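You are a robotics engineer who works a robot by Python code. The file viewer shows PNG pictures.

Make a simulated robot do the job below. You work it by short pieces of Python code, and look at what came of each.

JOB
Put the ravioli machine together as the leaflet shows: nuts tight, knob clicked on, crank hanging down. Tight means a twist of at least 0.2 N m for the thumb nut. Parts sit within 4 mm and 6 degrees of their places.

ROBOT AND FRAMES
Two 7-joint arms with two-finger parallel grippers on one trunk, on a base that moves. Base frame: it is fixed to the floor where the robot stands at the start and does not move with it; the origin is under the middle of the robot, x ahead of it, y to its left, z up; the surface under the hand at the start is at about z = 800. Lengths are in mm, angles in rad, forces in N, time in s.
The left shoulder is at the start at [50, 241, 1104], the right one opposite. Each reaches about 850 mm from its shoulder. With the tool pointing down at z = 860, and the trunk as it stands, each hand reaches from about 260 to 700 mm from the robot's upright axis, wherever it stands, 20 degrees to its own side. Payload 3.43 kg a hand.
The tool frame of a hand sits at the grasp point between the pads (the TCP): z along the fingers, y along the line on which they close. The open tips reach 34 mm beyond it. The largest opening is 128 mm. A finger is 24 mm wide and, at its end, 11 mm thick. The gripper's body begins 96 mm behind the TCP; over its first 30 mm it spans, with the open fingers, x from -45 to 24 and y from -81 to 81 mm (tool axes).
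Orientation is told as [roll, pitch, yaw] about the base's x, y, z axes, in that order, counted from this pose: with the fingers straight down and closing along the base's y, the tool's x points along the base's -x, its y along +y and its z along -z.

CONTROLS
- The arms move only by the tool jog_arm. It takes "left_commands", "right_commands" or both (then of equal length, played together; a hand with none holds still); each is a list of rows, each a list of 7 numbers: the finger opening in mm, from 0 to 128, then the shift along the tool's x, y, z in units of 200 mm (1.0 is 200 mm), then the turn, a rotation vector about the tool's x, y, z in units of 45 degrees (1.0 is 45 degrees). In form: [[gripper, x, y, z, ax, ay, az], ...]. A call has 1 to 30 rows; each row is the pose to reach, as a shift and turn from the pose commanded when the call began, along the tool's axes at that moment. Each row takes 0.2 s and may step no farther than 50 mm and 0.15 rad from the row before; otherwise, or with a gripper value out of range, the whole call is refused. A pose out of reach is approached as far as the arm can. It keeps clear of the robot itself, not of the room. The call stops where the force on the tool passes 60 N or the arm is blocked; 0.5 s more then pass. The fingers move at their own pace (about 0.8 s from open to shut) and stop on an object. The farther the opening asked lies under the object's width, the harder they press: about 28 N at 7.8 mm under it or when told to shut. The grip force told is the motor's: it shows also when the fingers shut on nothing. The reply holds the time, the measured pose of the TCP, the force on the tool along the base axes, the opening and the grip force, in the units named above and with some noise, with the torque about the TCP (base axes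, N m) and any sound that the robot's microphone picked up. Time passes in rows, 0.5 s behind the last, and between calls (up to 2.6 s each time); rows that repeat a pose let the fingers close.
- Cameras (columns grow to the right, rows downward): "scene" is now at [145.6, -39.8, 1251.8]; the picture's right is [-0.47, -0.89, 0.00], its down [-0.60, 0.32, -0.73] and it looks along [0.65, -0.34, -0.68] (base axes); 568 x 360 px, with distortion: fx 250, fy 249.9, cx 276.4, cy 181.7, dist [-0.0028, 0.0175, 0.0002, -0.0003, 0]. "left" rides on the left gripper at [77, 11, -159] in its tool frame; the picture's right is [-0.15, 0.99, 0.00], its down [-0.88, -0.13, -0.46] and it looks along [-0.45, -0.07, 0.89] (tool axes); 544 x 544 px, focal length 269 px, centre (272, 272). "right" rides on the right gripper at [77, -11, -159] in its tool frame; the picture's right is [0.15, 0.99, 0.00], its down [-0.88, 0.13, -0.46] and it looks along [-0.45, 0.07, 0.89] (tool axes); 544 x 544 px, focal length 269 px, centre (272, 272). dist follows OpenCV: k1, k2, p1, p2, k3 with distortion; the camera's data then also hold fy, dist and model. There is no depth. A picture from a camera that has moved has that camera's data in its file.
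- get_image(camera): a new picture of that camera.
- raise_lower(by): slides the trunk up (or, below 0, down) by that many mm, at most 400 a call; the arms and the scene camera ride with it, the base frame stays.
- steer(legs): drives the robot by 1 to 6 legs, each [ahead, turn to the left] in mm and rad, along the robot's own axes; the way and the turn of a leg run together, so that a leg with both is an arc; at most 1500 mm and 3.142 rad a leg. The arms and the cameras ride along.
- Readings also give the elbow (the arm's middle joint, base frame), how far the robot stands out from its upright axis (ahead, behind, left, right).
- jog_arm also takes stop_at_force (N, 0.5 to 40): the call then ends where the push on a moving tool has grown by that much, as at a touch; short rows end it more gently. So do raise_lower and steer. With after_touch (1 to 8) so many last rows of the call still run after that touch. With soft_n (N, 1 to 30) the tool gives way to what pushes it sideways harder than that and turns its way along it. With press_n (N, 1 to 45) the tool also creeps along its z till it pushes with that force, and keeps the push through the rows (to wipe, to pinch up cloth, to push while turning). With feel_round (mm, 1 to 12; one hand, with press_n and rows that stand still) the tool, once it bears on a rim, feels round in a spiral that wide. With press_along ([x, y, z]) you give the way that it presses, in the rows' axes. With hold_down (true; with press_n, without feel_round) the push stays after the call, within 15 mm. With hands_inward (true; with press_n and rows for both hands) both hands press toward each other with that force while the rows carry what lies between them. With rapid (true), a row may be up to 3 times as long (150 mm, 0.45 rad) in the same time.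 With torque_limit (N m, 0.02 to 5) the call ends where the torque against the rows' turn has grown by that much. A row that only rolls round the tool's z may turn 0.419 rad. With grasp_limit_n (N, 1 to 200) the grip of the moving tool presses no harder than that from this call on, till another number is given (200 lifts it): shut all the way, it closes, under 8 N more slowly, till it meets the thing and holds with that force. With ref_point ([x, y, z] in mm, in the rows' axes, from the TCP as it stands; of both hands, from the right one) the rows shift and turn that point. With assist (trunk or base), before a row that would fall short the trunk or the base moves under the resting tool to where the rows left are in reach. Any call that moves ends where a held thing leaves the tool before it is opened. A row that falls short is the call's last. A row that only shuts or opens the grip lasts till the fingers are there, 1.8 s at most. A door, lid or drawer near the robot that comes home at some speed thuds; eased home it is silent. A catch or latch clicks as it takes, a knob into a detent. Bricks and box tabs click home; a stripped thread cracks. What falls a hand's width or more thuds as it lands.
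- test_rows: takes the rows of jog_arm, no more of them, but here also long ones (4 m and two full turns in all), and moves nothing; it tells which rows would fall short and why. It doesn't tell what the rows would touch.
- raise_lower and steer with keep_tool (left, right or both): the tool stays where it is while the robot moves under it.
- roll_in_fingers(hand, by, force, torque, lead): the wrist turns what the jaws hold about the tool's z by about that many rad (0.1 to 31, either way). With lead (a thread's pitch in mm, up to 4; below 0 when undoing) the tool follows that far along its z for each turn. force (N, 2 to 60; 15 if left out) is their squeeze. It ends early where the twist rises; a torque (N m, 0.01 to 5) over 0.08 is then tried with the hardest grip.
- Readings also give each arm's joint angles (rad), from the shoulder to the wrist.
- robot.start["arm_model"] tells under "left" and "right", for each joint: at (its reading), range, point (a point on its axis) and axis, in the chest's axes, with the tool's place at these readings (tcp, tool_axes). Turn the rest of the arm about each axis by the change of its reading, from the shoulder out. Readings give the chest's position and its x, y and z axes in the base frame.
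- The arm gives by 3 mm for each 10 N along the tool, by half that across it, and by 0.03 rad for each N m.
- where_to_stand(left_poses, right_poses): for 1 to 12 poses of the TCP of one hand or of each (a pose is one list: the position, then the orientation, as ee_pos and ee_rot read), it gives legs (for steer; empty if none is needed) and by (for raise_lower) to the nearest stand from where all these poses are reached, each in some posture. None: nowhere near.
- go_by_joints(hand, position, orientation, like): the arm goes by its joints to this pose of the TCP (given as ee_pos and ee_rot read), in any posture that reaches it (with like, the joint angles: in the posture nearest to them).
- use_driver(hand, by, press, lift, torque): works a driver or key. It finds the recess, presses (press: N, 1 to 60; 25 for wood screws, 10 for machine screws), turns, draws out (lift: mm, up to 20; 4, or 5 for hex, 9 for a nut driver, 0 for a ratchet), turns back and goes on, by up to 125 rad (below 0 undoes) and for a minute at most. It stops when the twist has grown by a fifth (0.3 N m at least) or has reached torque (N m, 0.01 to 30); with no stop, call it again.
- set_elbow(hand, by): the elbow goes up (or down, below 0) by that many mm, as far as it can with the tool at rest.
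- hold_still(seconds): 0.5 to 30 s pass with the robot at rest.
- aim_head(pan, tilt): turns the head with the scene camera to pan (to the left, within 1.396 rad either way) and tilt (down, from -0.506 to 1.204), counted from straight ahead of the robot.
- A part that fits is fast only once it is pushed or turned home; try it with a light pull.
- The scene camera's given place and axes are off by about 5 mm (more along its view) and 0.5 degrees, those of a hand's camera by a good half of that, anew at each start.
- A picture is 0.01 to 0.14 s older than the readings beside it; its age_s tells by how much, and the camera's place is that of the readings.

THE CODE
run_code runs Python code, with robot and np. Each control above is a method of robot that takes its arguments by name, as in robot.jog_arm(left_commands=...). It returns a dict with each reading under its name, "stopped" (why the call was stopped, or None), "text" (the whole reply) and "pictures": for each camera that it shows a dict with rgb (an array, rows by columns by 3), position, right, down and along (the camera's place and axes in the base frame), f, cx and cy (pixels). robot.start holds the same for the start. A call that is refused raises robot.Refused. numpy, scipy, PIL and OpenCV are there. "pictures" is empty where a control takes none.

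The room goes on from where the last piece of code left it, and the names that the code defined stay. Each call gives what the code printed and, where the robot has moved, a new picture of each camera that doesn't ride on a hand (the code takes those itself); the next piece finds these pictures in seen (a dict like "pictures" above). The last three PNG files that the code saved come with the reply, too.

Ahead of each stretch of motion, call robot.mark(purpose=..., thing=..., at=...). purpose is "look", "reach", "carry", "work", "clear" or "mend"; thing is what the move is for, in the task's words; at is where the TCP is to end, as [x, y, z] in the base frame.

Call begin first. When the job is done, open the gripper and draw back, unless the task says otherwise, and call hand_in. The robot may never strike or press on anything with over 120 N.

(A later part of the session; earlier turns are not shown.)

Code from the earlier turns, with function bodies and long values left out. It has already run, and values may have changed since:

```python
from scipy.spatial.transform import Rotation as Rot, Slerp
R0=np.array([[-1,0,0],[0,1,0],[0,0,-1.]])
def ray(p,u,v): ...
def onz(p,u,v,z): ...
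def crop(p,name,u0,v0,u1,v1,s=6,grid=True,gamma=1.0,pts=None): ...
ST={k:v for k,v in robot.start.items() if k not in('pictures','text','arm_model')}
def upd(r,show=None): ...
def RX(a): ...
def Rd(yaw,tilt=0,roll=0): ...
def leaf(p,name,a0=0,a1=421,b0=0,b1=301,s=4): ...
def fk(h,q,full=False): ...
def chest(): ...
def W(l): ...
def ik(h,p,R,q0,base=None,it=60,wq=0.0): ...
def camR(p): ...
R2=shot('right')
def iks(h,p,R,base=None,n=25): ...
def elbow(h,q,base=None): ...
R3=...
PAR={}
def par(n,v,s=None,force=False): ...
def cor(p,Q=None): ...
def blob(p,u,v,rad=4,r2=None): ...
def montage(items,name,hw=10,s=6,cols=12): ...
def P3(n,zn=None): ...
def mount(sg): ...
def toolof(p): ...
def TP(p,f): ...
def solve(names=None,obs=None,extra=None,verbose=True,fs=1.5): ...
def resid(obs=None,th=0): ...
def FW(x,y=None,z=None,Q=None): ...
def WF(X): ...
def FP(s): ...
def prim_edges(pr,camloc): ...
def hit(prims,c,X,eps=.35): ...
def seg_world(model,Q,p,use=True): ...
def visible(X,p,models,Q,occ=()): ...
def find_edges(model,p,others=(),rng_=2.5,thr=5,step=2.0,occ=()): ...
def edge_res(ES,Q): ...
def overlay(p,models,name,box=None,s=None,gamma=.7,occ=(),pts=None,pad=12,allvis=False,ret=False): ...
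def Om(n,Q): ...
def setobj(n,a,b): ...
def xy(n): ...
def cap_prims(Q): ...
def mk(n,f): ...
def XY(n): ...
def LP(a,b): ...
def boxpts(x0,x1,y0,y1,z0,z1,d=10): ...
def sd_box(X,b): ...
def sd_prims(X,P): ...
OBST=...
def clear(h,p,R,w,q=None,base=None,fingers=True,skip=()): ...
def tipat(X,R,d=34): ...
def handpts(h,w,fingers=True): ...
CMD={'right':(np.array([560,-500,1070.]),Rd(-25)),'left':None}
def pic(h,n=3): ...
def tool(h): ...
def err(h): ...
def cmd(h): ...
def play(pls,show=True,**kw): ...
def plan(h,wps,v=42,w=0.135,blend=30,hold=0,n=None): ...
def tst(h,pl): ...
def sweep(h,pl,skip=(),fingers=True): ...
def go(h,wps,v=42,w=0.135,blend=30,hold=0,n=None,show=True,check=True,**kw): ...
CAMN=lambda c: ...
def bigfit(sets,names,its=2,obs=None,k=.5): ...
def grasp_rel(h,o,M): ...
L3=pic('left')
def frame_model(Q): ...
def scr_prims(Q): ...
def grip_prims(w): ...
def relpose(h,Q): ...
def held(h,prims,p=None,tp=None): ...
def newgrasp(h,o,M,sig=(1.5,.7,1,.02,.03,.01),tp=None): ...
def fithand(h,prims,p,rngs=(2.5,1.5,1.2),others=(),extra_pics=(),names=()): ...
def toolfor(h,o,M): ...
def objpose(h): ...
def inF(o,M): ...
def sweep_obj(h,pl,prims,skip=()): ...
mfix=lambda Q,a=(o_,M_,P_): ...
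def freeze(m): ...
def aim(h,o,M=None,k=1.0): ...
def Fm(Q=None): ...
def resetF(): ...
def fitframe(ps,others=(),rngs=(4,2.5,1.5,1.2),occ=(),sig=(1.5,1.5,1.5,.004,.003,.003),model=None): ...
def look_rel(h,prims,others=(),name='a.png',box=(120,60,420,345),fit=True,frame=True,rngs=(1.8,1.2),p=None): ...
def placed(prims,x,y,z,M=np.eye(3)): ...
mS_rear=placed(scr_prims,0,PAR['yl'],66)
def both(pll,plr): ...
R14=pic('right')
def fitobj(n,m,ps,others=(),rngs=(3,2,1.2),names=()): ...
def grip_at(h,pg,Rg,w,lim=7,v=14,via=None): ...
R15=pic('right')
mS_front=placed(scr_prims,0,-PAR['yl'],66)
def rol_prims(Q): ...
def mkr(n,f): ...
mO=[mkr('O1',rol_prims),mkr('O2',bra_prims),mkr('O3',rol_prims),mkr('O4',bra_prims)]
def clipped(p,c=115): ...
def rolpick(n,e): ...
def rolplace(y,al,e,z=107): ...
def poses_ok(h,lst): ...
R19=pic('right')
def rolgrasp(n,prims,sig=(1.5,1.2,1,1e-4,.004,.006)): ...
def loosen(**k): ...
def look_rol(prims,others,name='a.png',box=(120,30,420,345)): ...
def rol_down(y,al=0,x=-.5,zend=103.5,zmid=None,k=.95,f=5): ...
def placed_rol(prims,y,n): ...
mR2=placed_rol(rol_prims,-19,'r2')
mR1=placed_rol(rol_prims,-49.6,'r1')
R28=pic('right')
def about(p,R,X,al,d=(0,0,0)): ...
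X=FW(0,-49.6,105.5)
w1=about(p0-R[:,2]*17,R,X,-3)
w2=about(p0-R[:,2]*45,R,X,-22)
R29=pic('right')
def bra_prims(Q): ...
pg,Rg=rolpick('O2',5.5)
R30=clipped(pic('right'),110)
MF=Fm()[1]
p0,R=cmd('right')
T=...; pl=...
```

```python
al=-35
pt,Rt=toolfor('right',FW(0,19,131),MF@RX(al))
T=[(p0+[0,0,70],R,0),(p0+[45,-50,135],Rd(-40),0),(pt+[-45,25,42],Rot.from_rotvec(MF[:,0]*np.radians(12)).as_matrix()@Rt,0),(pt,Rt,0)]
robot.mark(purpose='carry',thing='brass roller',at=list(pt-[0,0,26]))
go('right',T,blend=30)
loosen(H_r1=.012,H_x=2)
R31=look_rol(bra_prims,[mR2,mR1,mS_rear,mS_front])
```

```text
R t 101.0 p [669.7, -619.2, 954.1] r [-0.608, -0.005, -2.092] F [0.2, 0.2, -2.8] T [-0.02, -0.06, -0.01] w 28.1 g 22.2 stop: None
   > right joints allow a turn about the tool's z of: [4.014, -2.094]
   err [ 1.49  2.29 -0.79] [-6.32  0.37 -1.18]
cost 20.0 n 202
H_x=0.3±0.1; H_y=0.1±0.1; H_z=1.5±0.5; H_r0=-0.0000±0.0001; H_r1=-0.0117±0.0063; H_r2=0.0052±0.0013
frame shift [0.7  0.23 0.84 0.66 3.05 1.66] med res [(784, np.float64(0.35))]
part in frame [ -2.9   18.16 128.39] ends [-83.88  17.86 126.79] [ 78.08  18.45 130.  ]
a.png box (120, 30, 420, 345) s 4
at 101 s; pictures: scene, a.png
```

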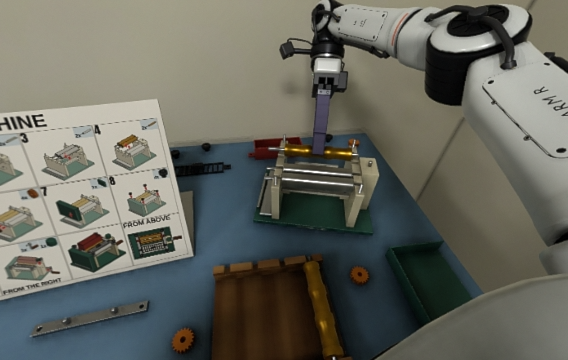

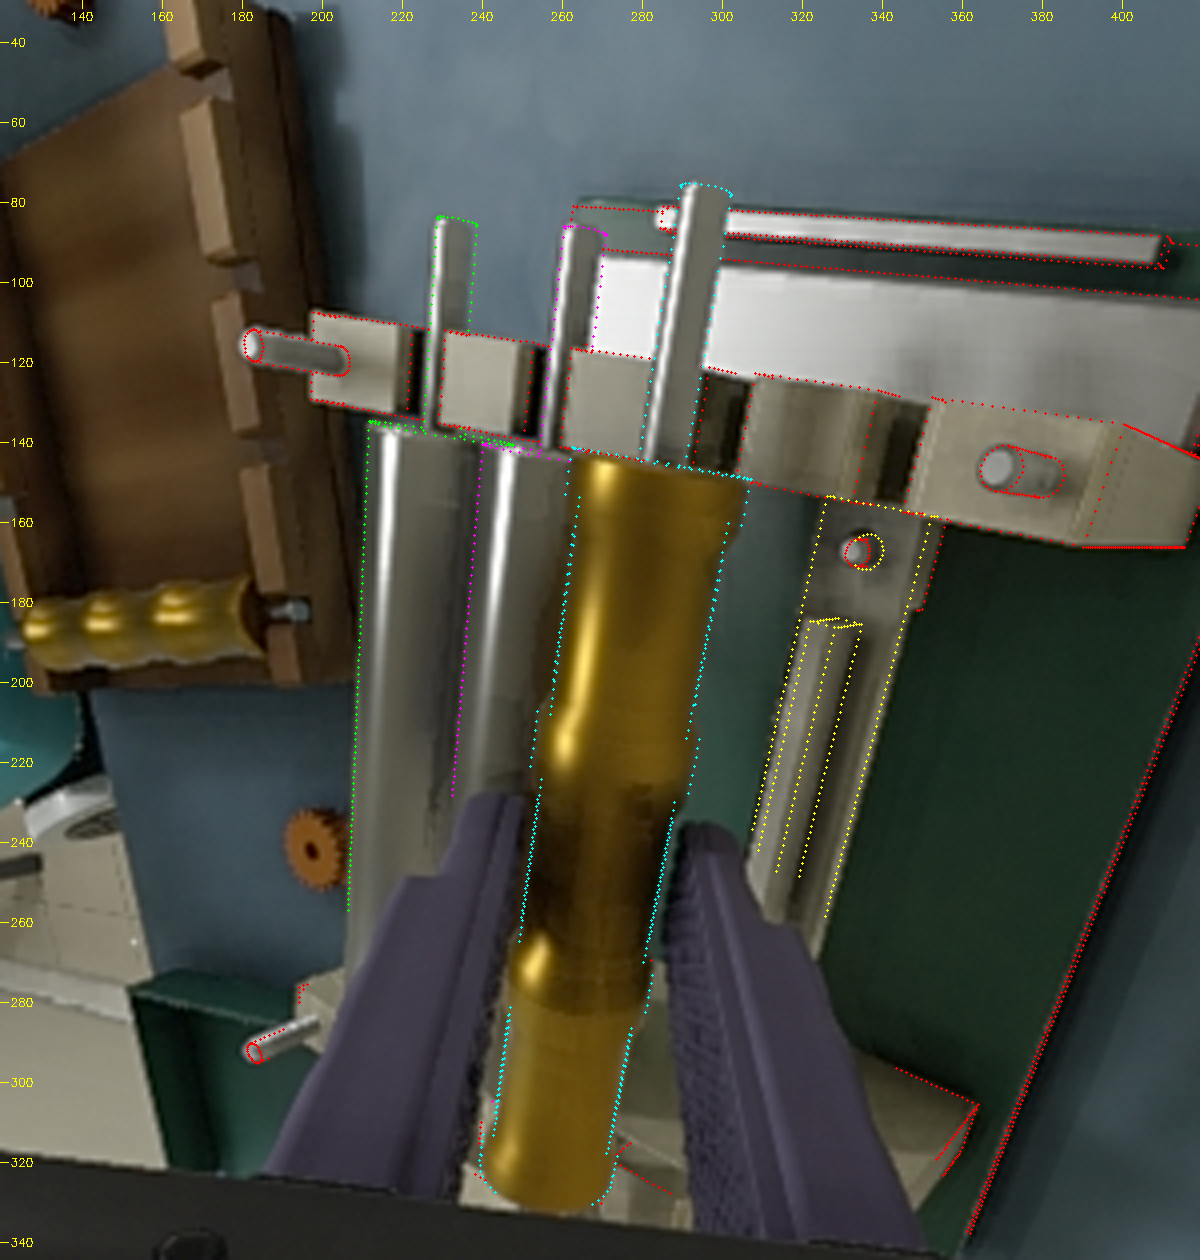

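```python
PAR['H_r1']=-.004; PAR['H_z']=.8; PAR['H_r2']=.003; PAR['H_x']=-.1
rol_down(19,al=al,x=-.4,zend=104,zmid=128)
R32=look_rol(bra_prims,[mR2,mR1,mS_rear,mS_front])
```

```text
R t 103.6 p [668.6, -621.6, 930.6] r [-0.617, 0.012, -2.095] F [-3.8, 0.8, -2.9] T [0.02, 0.06, -0.03] w 28.1 g 22.3 stop: stopped in row 10 (right hand): the force on the tool changed by as much as was asked; the commanded pose now lies on the row's line, as far along as the tool got
   > right joints allow a turn about the tool's z of: [4.014, -2.094]
   > stopped in row 10 (right hand): the force on the tool changed by as much as was asked; the commanded pose now lies on the row's line, as far along as the tool got
cost 16.4 n 198
H_x=0.5±0.1; H_y=0.1±0.1; H_z=1.2±0.5; H_r0=-0.0000±0.0001; H_r1=-0.0113±0.0059; H_r2=0.0027±0.0011
frame shift [ 0.02  0.05  0.95  0.4   0.25 -0.84] med res [(997, np.float64(0.37))]
part in frame [ -0.49  17.49 106.05] ends [-81.49  17.22 106.07] [ 80.51  17.76 106.03]
a.png box (120, 30, 420, 345) s 4
at 104 s; pictures: scene, a.png
```

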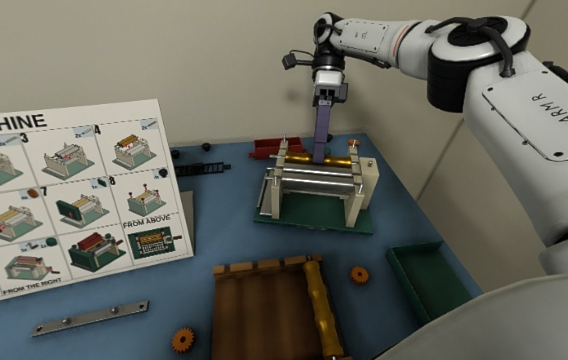

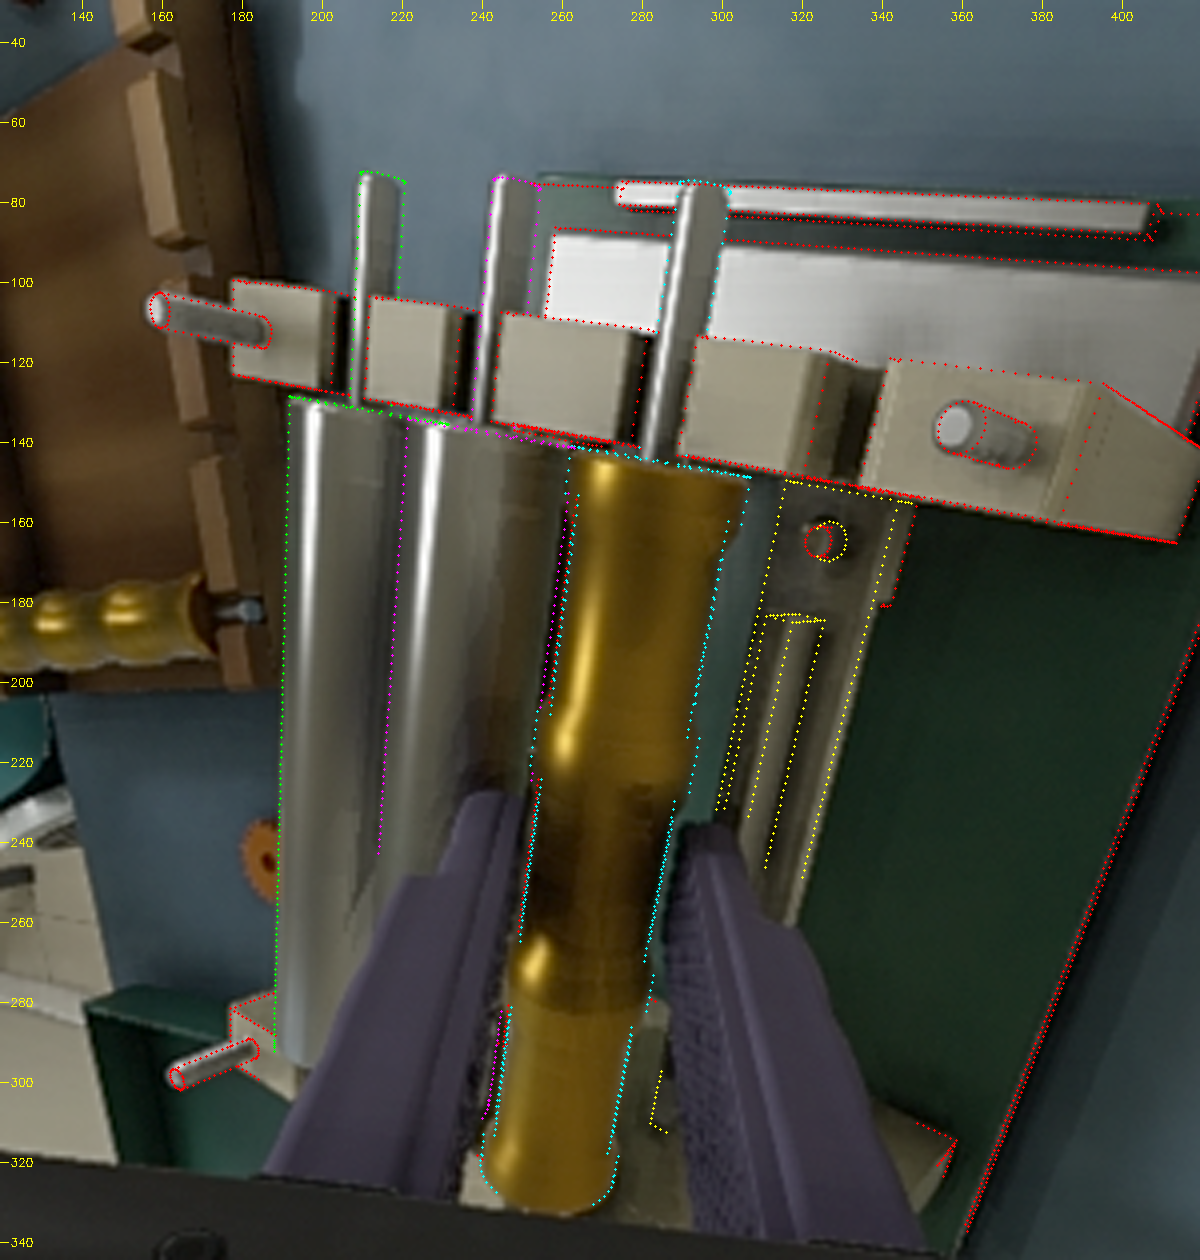

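```python
crop(R32,'a.png',0,100,200,340,6,gamma=.55); crop(R28,'b.png',0,0,544,340,2,gamma=.55); crop(L3,'c.png',110,0,280,180,8,gamma=.55)
```

```text
at 104 s; pictures: a.png, b.png, c.png
```

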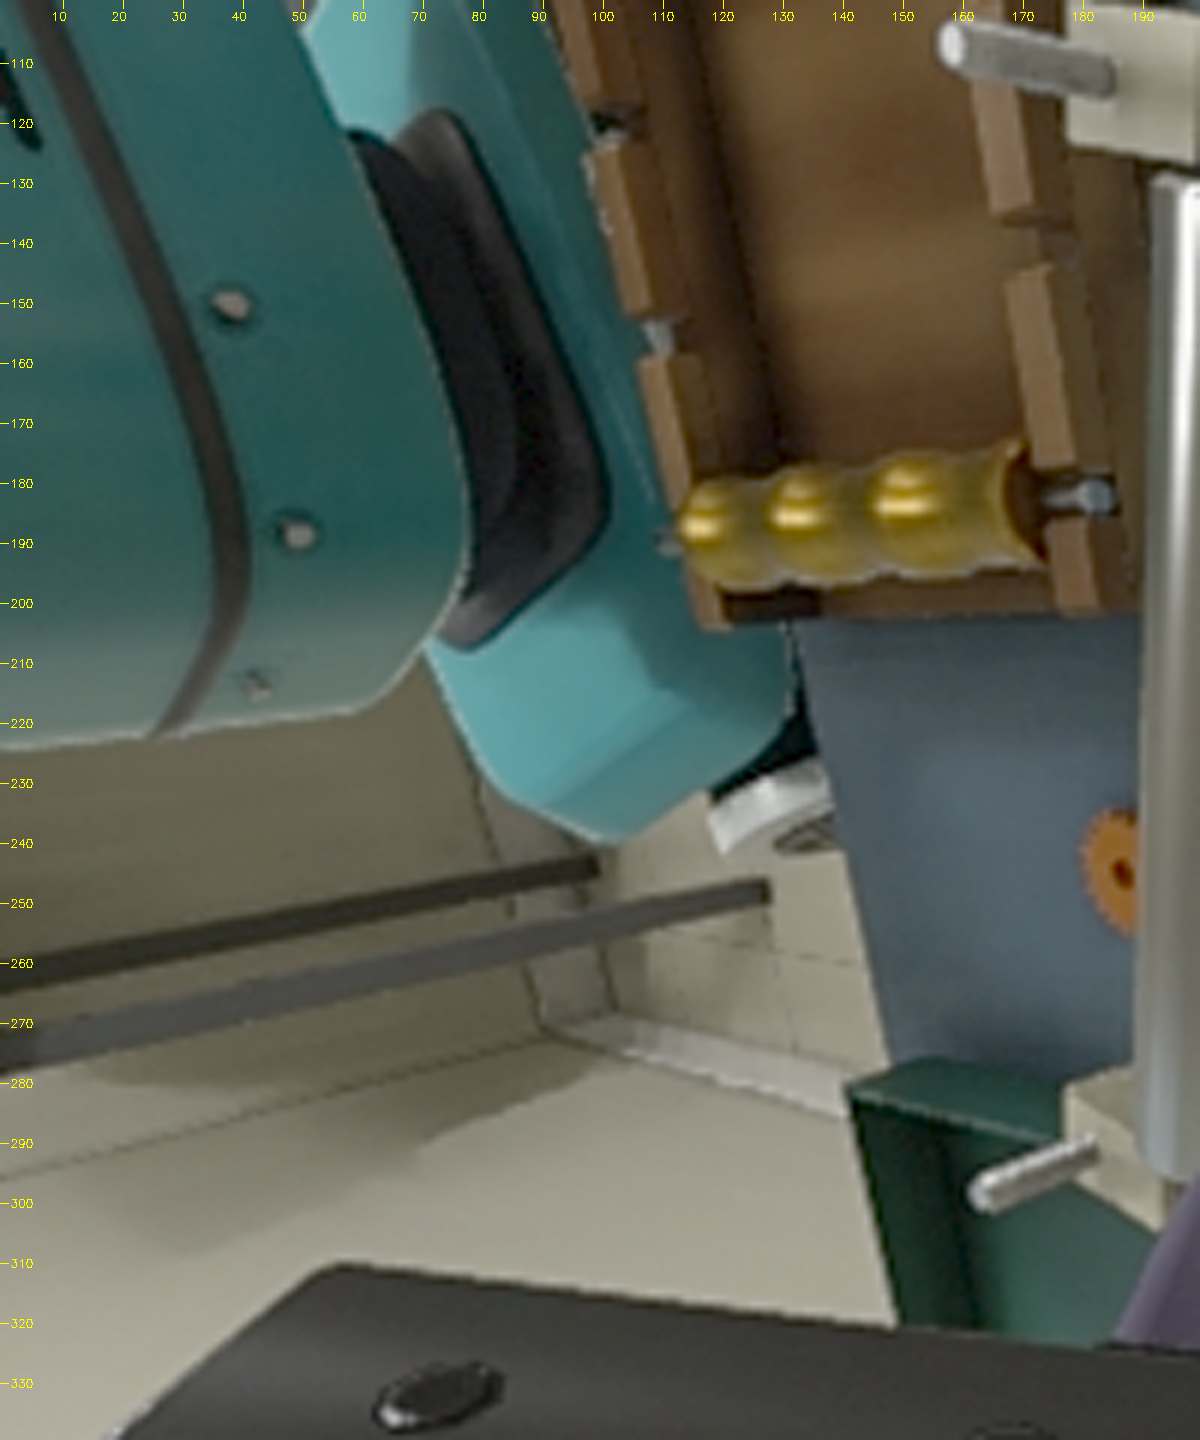

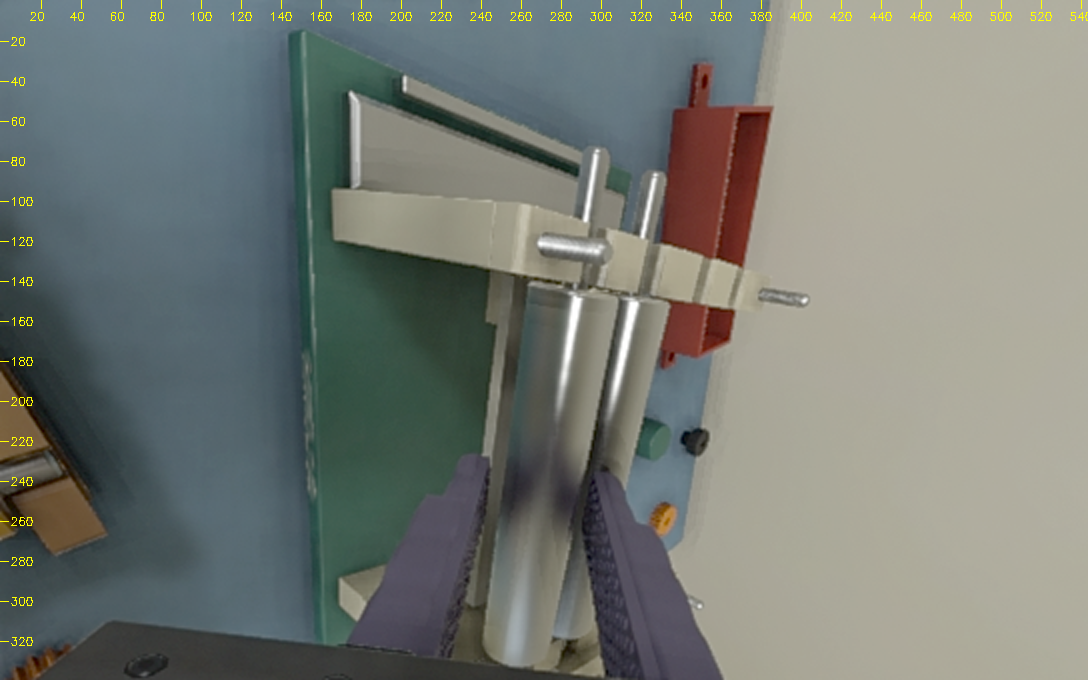

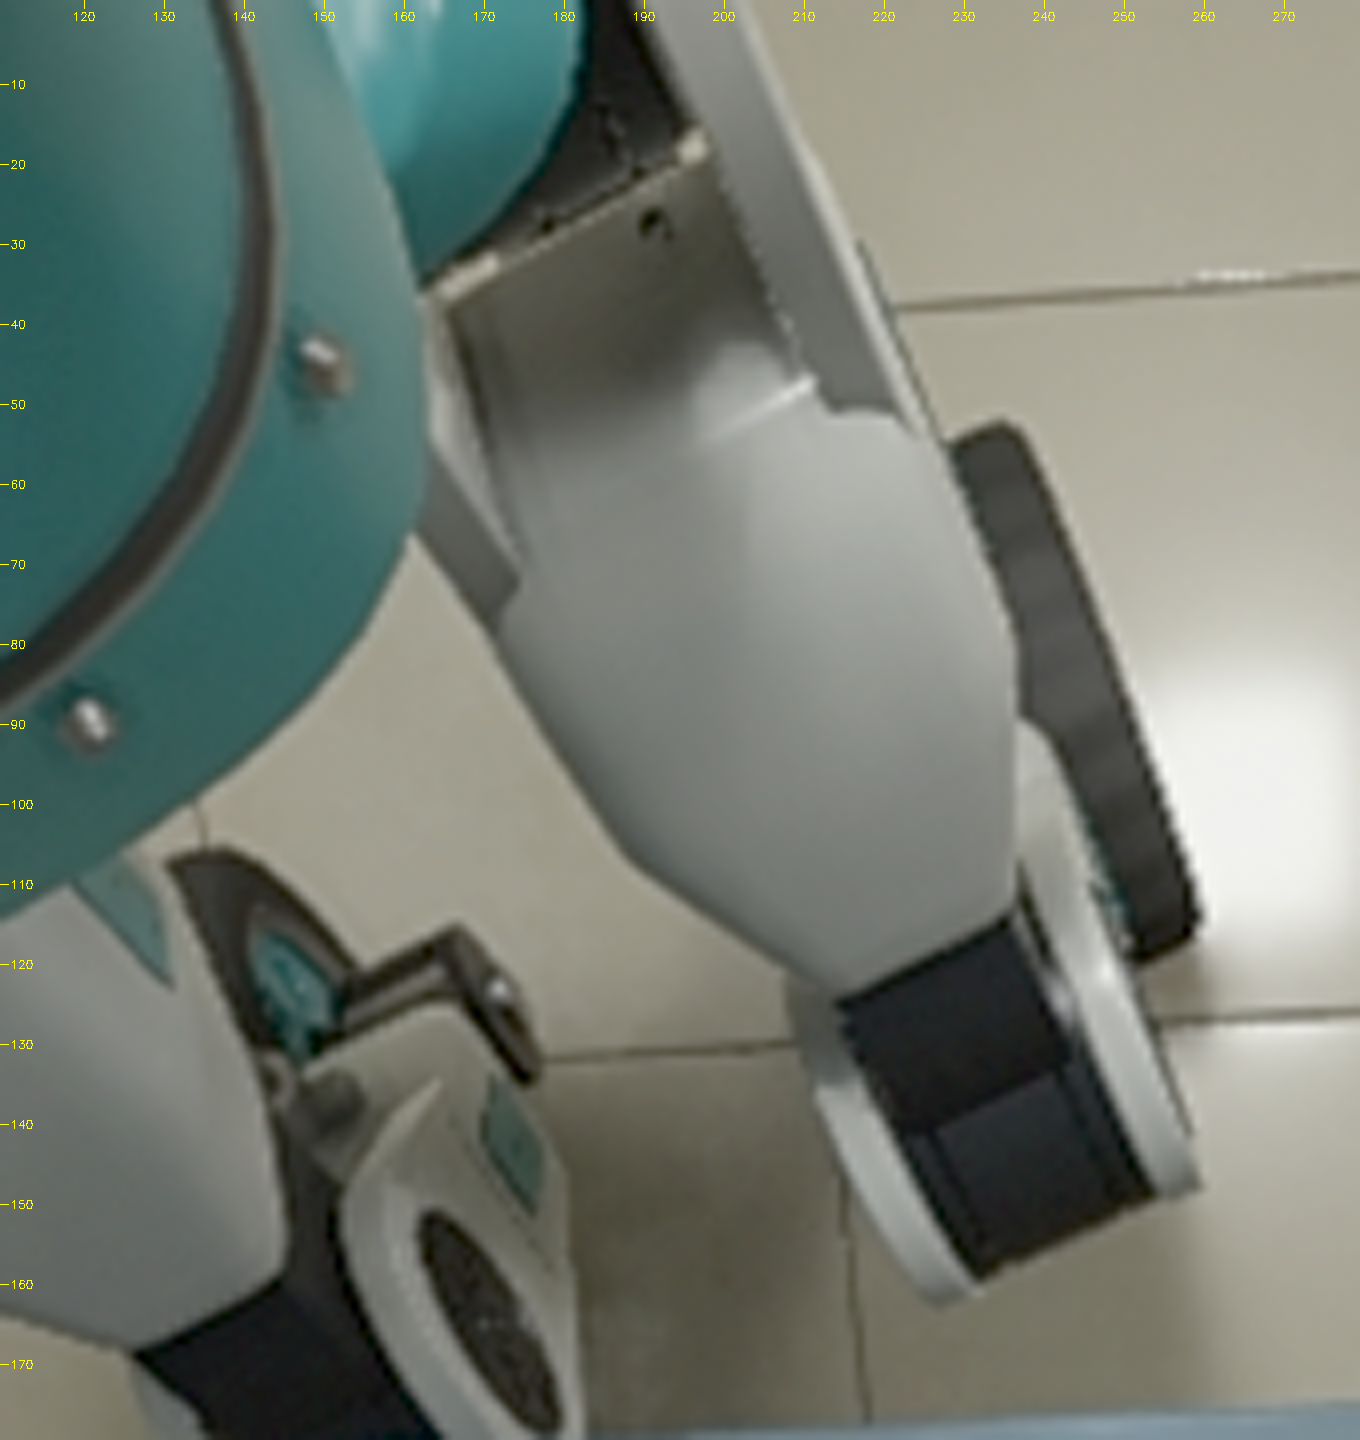

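```python
cpos,cR=chest(); pc=cor(R32)
for uv in [(112,217),(102,240),(131,212),(82,230),(120,242),(101,183),(72,118),(77,208)]:
    o,d=ray(pc,*uv); o=cR.T@(o-cpos*[1,1,0]); d=cR.T@d; print(uv,[ (o+d*(x-o[0])/d[0]).round() for x in(100,50,0,-50,-100)])
print(onz(pc,99,244,0),onz(pc,128,248,0),onz(pc,103,272,0))
pc=cor(L3)
for uv in [(183,5),(178,18),(163,34),(196,18),(202,0),(225,55)]:
    o,d=ray(pc,*uv); o=cR.T@(o-cpos*[1,1,0]); d=cR.T@d; print(uv,[ (o+d*(z-o[2])/d[2]).round() for z in(800,750,700,650,600)])
```

```text
(112, 217) [array([ 100., -178.,  821.]), array([  50., -164.,  797.]), array([   0., -149.,  773.]), array([ -50., -134.,  749.]), array([-100., -120.,  725.])]
(102, 240) [array([ 100., -217.,  854.]), array([  50., -206.,  833.]), array([   0., -195.,  812.]), array([ -50., -184.,  791.]), array([-100., -173.,  770.])]
(131, 212) [array([ 100., -173.,  783.]), array([  50., -158.,  755.]), array([   0., -143.,  727.]), array([ -50., -127.,  700.]), array([-100., -112.,  672.])]
(82, 230) [array([ 100., -194.,  878.]), array([  50., -181.,  859.]), array([   0., -168.,  840.]), array([ -50., -155.,  822.]), array([-100., -142.,  803.])]
(120, 242) [array([ 100., -227.,  826.]), array([  50., -217.,  802.]), array([   0., -207.,  778.]), array([ -50., -197.,  755.]), array([-100., -187.,  731.])]
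(101, 183) [array([ 100., -113.,  816.]), array([ 50., -92., 792.]), array([  0., -71., 767.]), array([-50., -50., 743.]), array([-100.,  -29.,  718.])]
(72, 118) [array([100.,   9., 820.]), array([ 50.,  42., 795.]), array([  0.,  74., 771.]), array([-50., 107., 747.]), array([-100.,  140.,  723.])]
(77, 208) [array([ 100., -156.,  871.]), array([  50., -139.,  852.]), array([   0., -122.,  833.]), array([ -50., -105.,  814.]), array([-100.,  -88.,  794.])]
[-1911.18  -306.52     0.  ] [-1424.54  -433.05     0.  ] [-2049.81  -555.86     0.  ]
(183, 5) [array([ 47., 166., 800.]), array([ 20., 162., 750.]), array([ -8., 159., 700.]), array([-35., 155., 650.]), array([-62., 151., 600.])]
(178, 18) [array([ 56., 154., 800.]), array([ 30., 148., 750.]), array([  3., 143., 700.]), array([-23., 138., 650.]), array([-49., 133., 600.])]
(163, 34) [array([ 62., 127., 800.]), array([ 37., 119., 750.]), array([ 11., 111., 700.]), array([-14., 103., 650.]), array([-40.,  95., 600.])]
(196, 18) [array([ 65., 175., 800.]), array([ 40., 172., 750.]), array([ 15., 169., 700.]), array([-11., 167., 650.]), array([-36., 164., 600.])]
(202, 0) [array([ 52., 190., 800.]), array([ 26., 189., 750.]), array([ -1., 188., 700.]), array([-28., 188., 650.]), array([-55., 187., 600.])]
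(225, 55) [array([114., 191., 800.]), array([ 95., 191., 750.]), array([ 75., 190., 700.]), array([ 56., 189., 650.]), array([ 37., 189., 600.])]
at 104 s; pictures: none, as the robot has not moved
```

```python
resetF(); MF=Fm()[1]
mR3=placed_rol(bra_prims,19,'r3'); OBST['r3']=mR3
p0,R=cmd('right'); p0=p0-MF[:,1]*.6-[0,0,.5]
def rolpick2(n,e,roll):
    o,M=Om(n,PAR); R=M@RX(roll)@R0; return o+[0,0,PAR['oZ']]-R[:,2]*(34-e),R
pg,Rg=rolpick2('O4',5.2,-14)
X=FW(0,19,105.5); w1=about(p0-R[:,2]*18,R,X,2); w2=about(p0-R[:,2]*50,R,X,20)
T=[(*w1,36),(*w2,38),(pg+[60,-5,125],Rd(-45,0,0),38),(pg-Rg[:,2]*35,Rg,38)]
CMD['right']=(p0,R); pl=plan('right',T,blend=15); print(len(pl),sweep('right',pl),tst('right',pl)); print(tst('right',plan('right',T+[(pg,Rg,38)],blend=15)))
CMD['right']=(p0+MF[:,1]*.6+[0,0,.5],R)
assert 'every' in tst('right',pl)
robot.mark(purpose='clear',thing='brass roller',at=list(w2[0]))
play({'right':[(p0,R,36)]})
R33=pic('right')
robot.mark(purpose='reach',thing='second brass roller',at=list(pg))
go('right',T,blend=15)
R34=pic('right'); fitobj('O4',mO[3],[clipped(R34,110)],rngs=(2.5,1.5,1.2)); overlay(R34,[mO[3]],'a.png',box=(100,60,400,345))
fitframe([R33],[mR1,mR2,mR3]); overlay(R33,[frame_model,mR1,mR2,mR3],'b.png',box=(120,30,420,345)); resetF()
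```

```text
19 {'leaflet': 182.3, 'lstand': 216.7, 'frame': 46.5, 'wall': 68.9, 'table': 51.4, 'r2': 12.2, 'r1': 24.8, 'r3': 3.7} every row is in reach
every row is in reach
R t 104.3 p [668.9, -621.5, 930.5] r [-0.617, 0.012, -2.095] F [0.3, 0.0, -0.8] T [-0.03, -0.01, 0.05] w 36.6 g 0.1 stop: None
   > right joints allow a turn about the tool's z of: [4.014, -2.094]
   err [ 0.76 -0.16  0.26] [ 0.14 -0.36 -0.2 ]
R t 108.9 p [407.8, -477.4, 892.1] r [-0.243, -0.007, -0.254] F [0.1, 1.3, 0.0] T [0.0, -0.03, 0.01] w 38.4 g 0.0 stop: None
   > right joints allow a turn about the tool's z of: [4.538, -1.92]
   err [ 0.93 -1.26 -1.3 ] [ 0.05 -9.11  2.51]
cost 9.5 n 200
O4_x=403.7±0.1; O4_y=-487.2±0.1; O4_yaw=-0.2554±0.0013
a.png box (100, 60, 400, 345) s 4
frame shift [-0.01  0.16  0.8   0.25  0.63 -0.34] med res [(912, np.float64(0.36))]
b.png box (120, 30, 420, 345) s 4
at 109 s; pictures: scene, a.png, b.png
```

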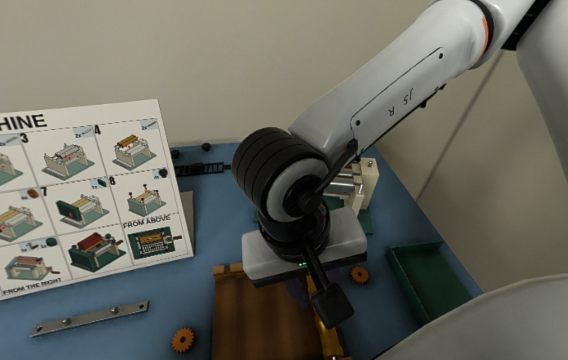

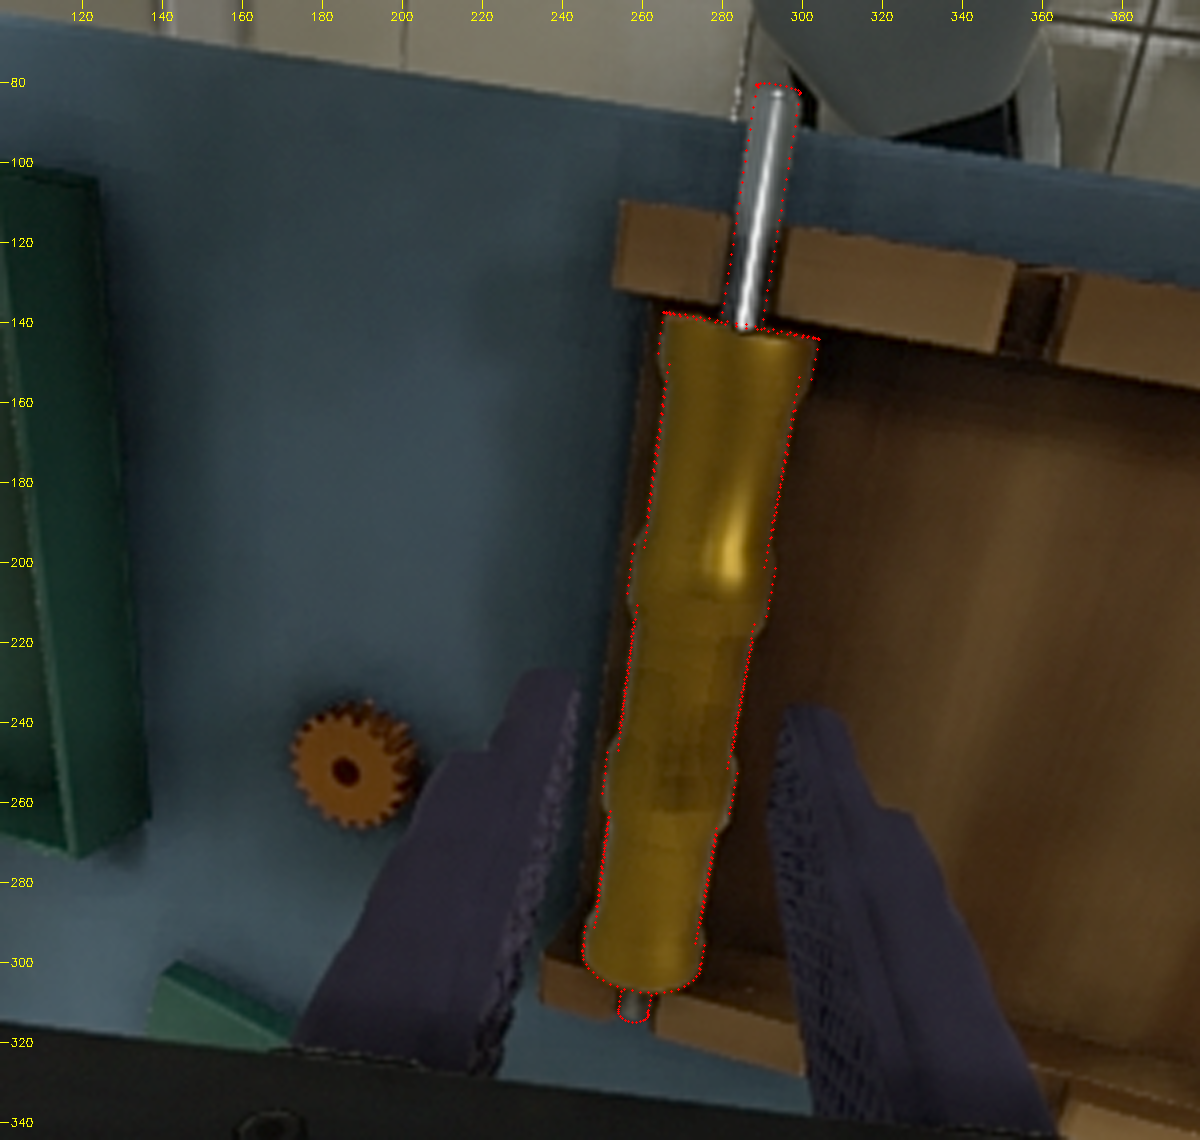

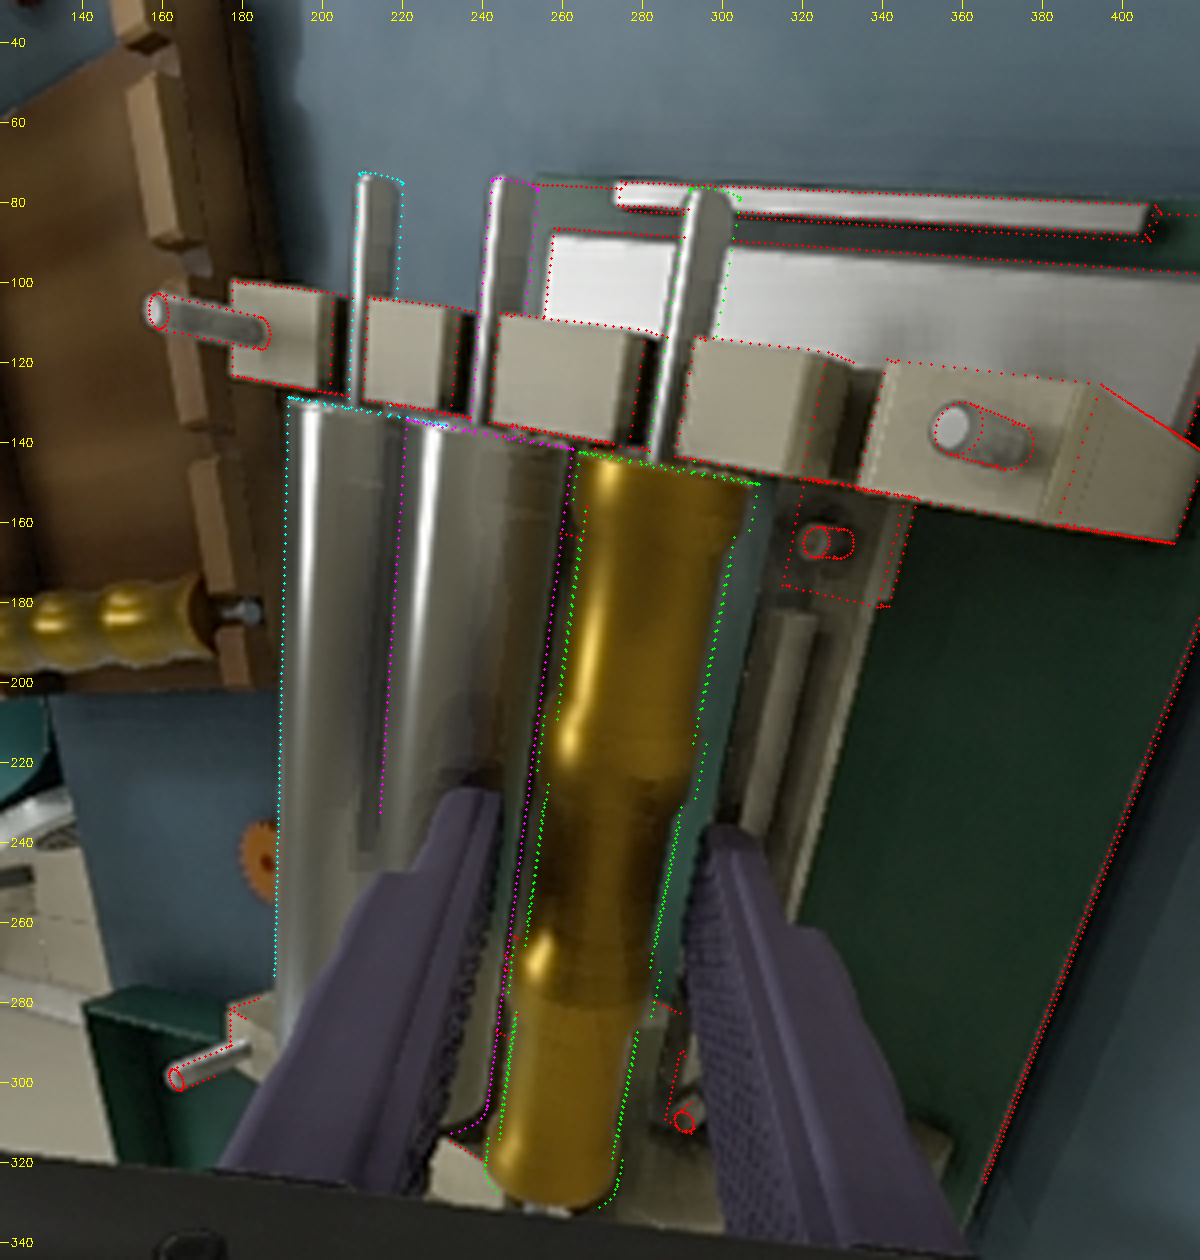

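```python
a=onz(cor(R2),382.7,236,810); b=onz(cor(R2),416,273.5,810); print(a,b,np.linalg.norm(a-b)); setobj('CP2',a,b)
def cap_prims(Q):
    g=type('o',(),Q); return [('b',-g.cL,g.cL,-g.cW,g.cW,0,g.cT),('c',2,-g.ch,0,g.shr,0,g.cT,'hole'),('c',2,g.ch,0,g.shr,0,g.cT,'hole'),('c',2,-g.cp,0,2.5,g.cT,g.cT+g.cpl,'no'),('c',2,g.cp,0,2.5,g.cT,g.cT+g.cpl,'no')]
mCP1,mCP2=mk('CP1',cap_prims),mk('CP2',cap_prims)
fitobj('CP1',mCP1,[clipped(p,140) for p in(R14,R15,R3,R19)],names=['cT','cW','cL','ch'],rngs=(2,1.5,1.2))
fitobj('CP2',mCP2,[R2],rngs=(2,1.5,1.2))
overlay(R14,[mCP1],'a.png',pad=25); overlay(R2,[mCP2],'b.png',pad=25)
print(ST['right_joint angles'],ST['right_elbow'])
def swivels(h,p,R,base=None,q0=None):
    "IK solutions of the present branch, spread over the elbow's circle"
    out=[]
    sg=1
    for s in ([q0] if q0 is not None else [])+[[1.5,.4,-1.4,1.5,-1.6,1.6,-1.],[1.9,.4,-2.,1.5,-1.2,1.3,-1.],[2.3,.8,-1.9,1.9,-1.0,1.7,0],[2.2,.2,-2.4,1.2,-.9,1.1,-1.7],[1.2,.2,-1.0,1.2,-1.9,1.2,1],[1.7,.2,-1.6,1.0,-2.4,1.0,-1],[1.7,.2,-1.6,1.0,-.5,1.0,0]]:
        q,e,a=ik(h,p,R,s,base,it=40)
        if e<1 and a<.005 and q[1]<1.5 and q[5]>-.1: out.append(q)
    return out
def best(h,p,R,w,base=None,skip=(),q0=None):
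    b=None
    for q in swivels(h,p,R,base,q0):
        c=clear(h,p,R,w,q,base,skip=skip,fingers=False); s=min(c.values())
        if b is None or s>b[0]: b=(s,min(c,key=c.get),q)
    return b
def cappick(n,tilt,off=0,flip=0,h0=1.0):
    o,M=Om(n,PAR); R=Rd(np.degrees(PAR[n+'_yaw'])+flip,tilt); s=np.sign(tilt) if tilt else 0
    corner=o+M@[off,0,h0]   # lowest finger corner
    return corner-R@np.array([12*s,0,34]),R
for H in(25,35,45,55,65):
    for tilt in(25,35,45):
        p,R=cappick('CP2',tilt,-8); b=best('right',p,R,30,(135,-329,H)); 
        if b: print(H,tilt,b[0],b[1],b[2],elbow('right',b[2],(135,-329,H)))
```

```text
[ 925.85 -235.94  810.  ] [ 985.17 -100.51  810.  ] 147.846524415249
cost 61.7 n 557
CP1_x=536.9±0.1; CP1_y=-139.9±0.1; CP1_yaw=1.3867±0.0009; cT=9.7±0.2; cW=7.9±0.1; cL=83.2±0.2; ch=74.4±0.1
cost 14.6 n 124
CP2_x=956.4±0.3; CP2_y=-168.2±0.4; CP2_yaw=1.1504±0.0038
a.png box (305, 157, 389, 309) s 9
b.png box (350, 202, 445, 302) s 12
[2.059, 0.599, -1.974, 2.403, -1.271, 1.428, -1.133] [460.9, -697.4, 1223.2]
35 45 19.1 frame [ 1.13  0.51 -0.58  0.6  -1.86  1.03  2.33] [ 605.71 -467.99  999.5 ]
45 25 -23.5 leaflet [ 1.64  0.61 -2.35  0.43 -0.55  1.01  2.36] [ 643.98 -395.98 1106.79]
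45 35 17.5 leaflet [ 1.06  0.75 -0.57  0.78 -1.94  1.19  2.52] [ 634.76 -457.88 1002.39]
45 45 31.3 leaflet [ 1.78  0.89 -2.48  0.95 -0.16  0.51  2.01] [ 649.51 -486.55 1130.76]
55 25 -1.6 leaflet [ 1.    0.96 -0.56  0.83 -1.95  1.34  2.61] [ 659.65 -431.1  1016.72]
55 35 25.8 frame [ 0.76  1.07 -0.45  1.03 -1.78  1.15  2.62] [ 650.09 -481.77 1002.96]
55 45 38.5 wall [ 0.67  1.26 -0.68  1.15 -1.39  0.79  2.55] [ 645.03 -529.02 1029.27]
65 25 5.6 leaflet [ 0.55  1.27 -0.3   1.03 -1.74  1.28  2.67] [ 669.93 -448.04 1029.12]
at 109 s; pictures: a.png, b.png
```

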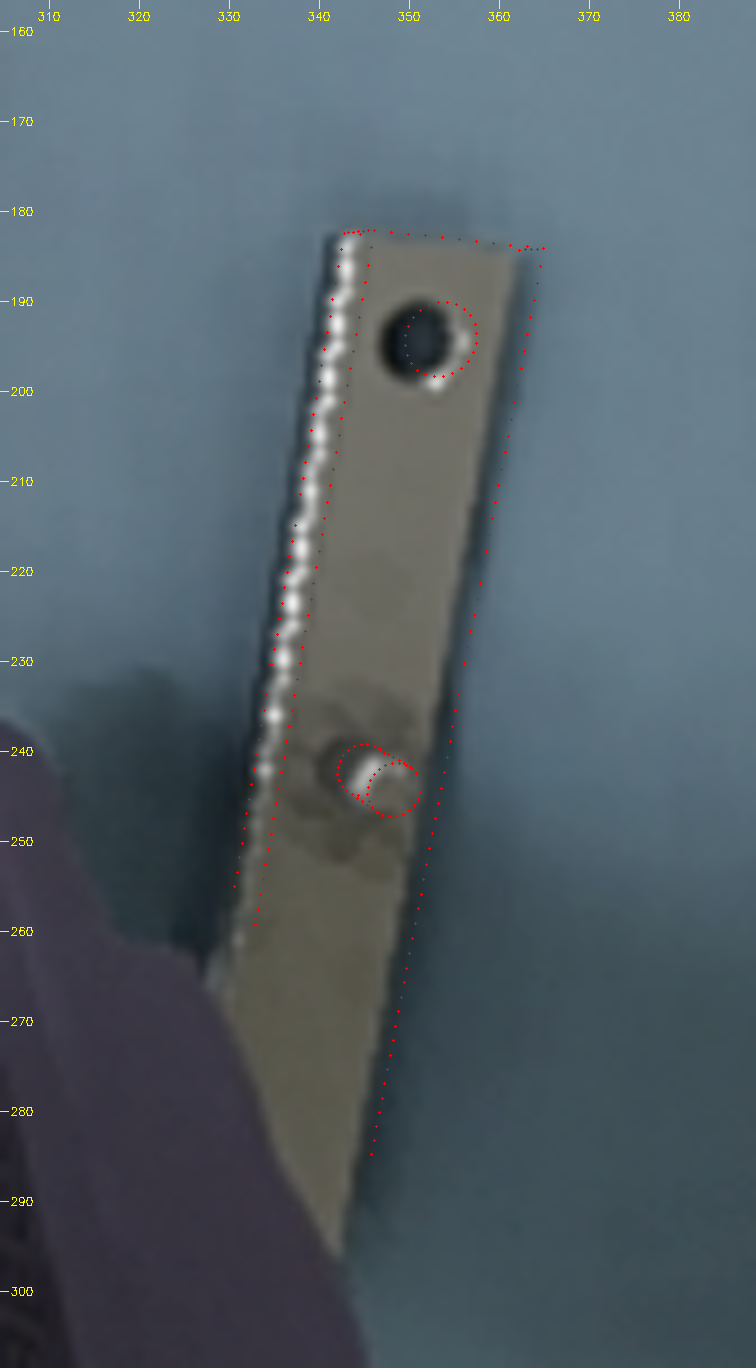

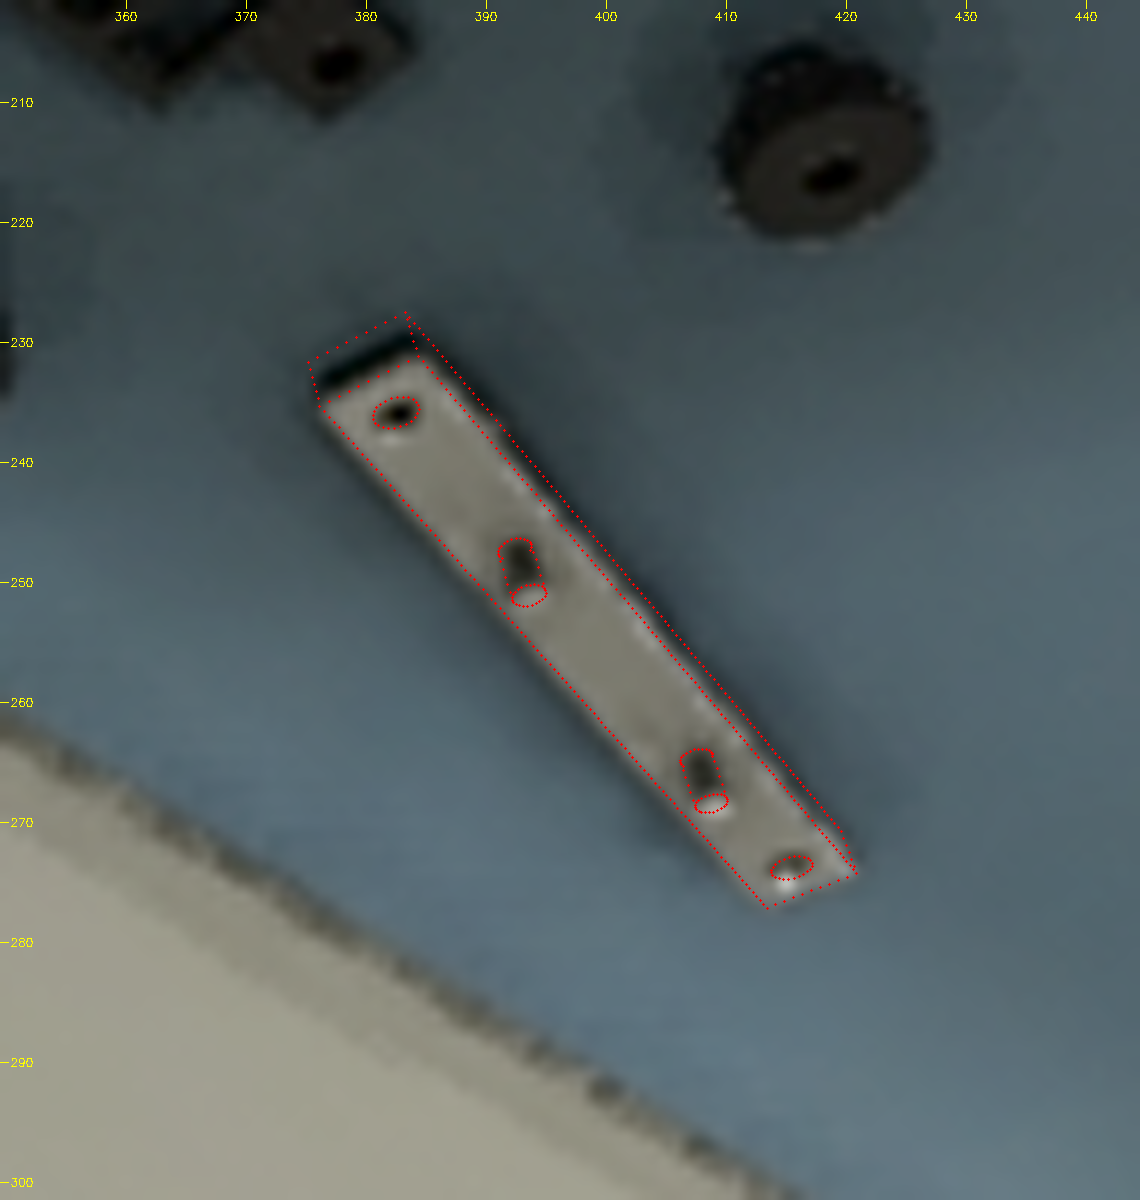

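```python
pg,Rg=rolpick2('O4',5.0,-14)
grip_at('right',pg,Rg,38,lim=22,v=16)
o,M=Om('O4',PAR); newgrasp('right',o+[0,0,PAR['oZ']],M@RX(-14),sig=(1.5,1.2,.7,1e-4,.004,.006),tp=CMD['right'])
R35=clipped(pic('right'),110); m=fithand('right',bra_prims,R35); print(relpose('right',PAR)[0])
assert 26<ST['right_width']<31
p0,R=cmd('right'); resetF()
robot.mark(purpose='carry',thing='second brass roller',at=[696,-635,935])
T=[(p0+[5,0,60],R,0),(p0+[60,-55,140],Rd(-55),0)]
go('right',T,blend=30)
def turn(deg,keep=None,ahead=0):
    k={'keep_tool':keep} if keep else {}
    r=robot.steer(legs=[[ahead,float(np.radians(deg))]],**k); upd(r,'right'); CMD['right']=None;CMD['left']=None
    cp_,cR=chest(); print('base',cp_,np.degrees(np.arctan2(cR[1,0],cR[0,0])).round(1)); return r
turn(15)
print(ST['right_joint angles'])
```

```text
R t 111.0 p [405.0, -483.3, 857.3] r [-0.242, -0.007, -0.255] F [0.0, 0.1, 0.8] T [0.0, -0.02, -0.02] w 28.5 g 22.7 stop: None
   > right joints allow a turn about the tool's z of: [4.363, -1.92]
   err [ 1.42 -1.79 -0.2 ] [ 2.51 -8.25 -0.26]
cost 11.9 n 195
H_x=1.1±0.1; H_y=0.1±0.1; H_z=0.2±0.5; H_r0=0.0000±0.0001; H_r1=0.0018±0.0035; H_r2=-0.0025±0.0011
[ 1.08  0.14 29.17]
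R t 113.1 p [466.2, -537.5, 997.5] r [0.005, 0.001, -0.956] F [-0.2, -0.2, -2.6] T [-0.01, 0.03, -0.02] w 28.5 g 22.2 stop: None
   > right joints allow a turn about the tool's z of: [4.014, -2.094]
   err [ 1.13 -2.09 -1.03] [ 3.56 -5.37  2.57]
R t 114.5 p [509.5, -445.4, 997.2] r [0.005, -0.002, -0.691] F [0.0, -0.1, -1.4] T [0.0, -0.03, -0.03] w 28.5 g 21.7 stop: None
base [ 134.9 -330.2 1106.4] 20.6
[2.353, 1.082, -1.932, 2.29, -1.089, 1.6, -0.942]
at 115 s; pictures: scene
```

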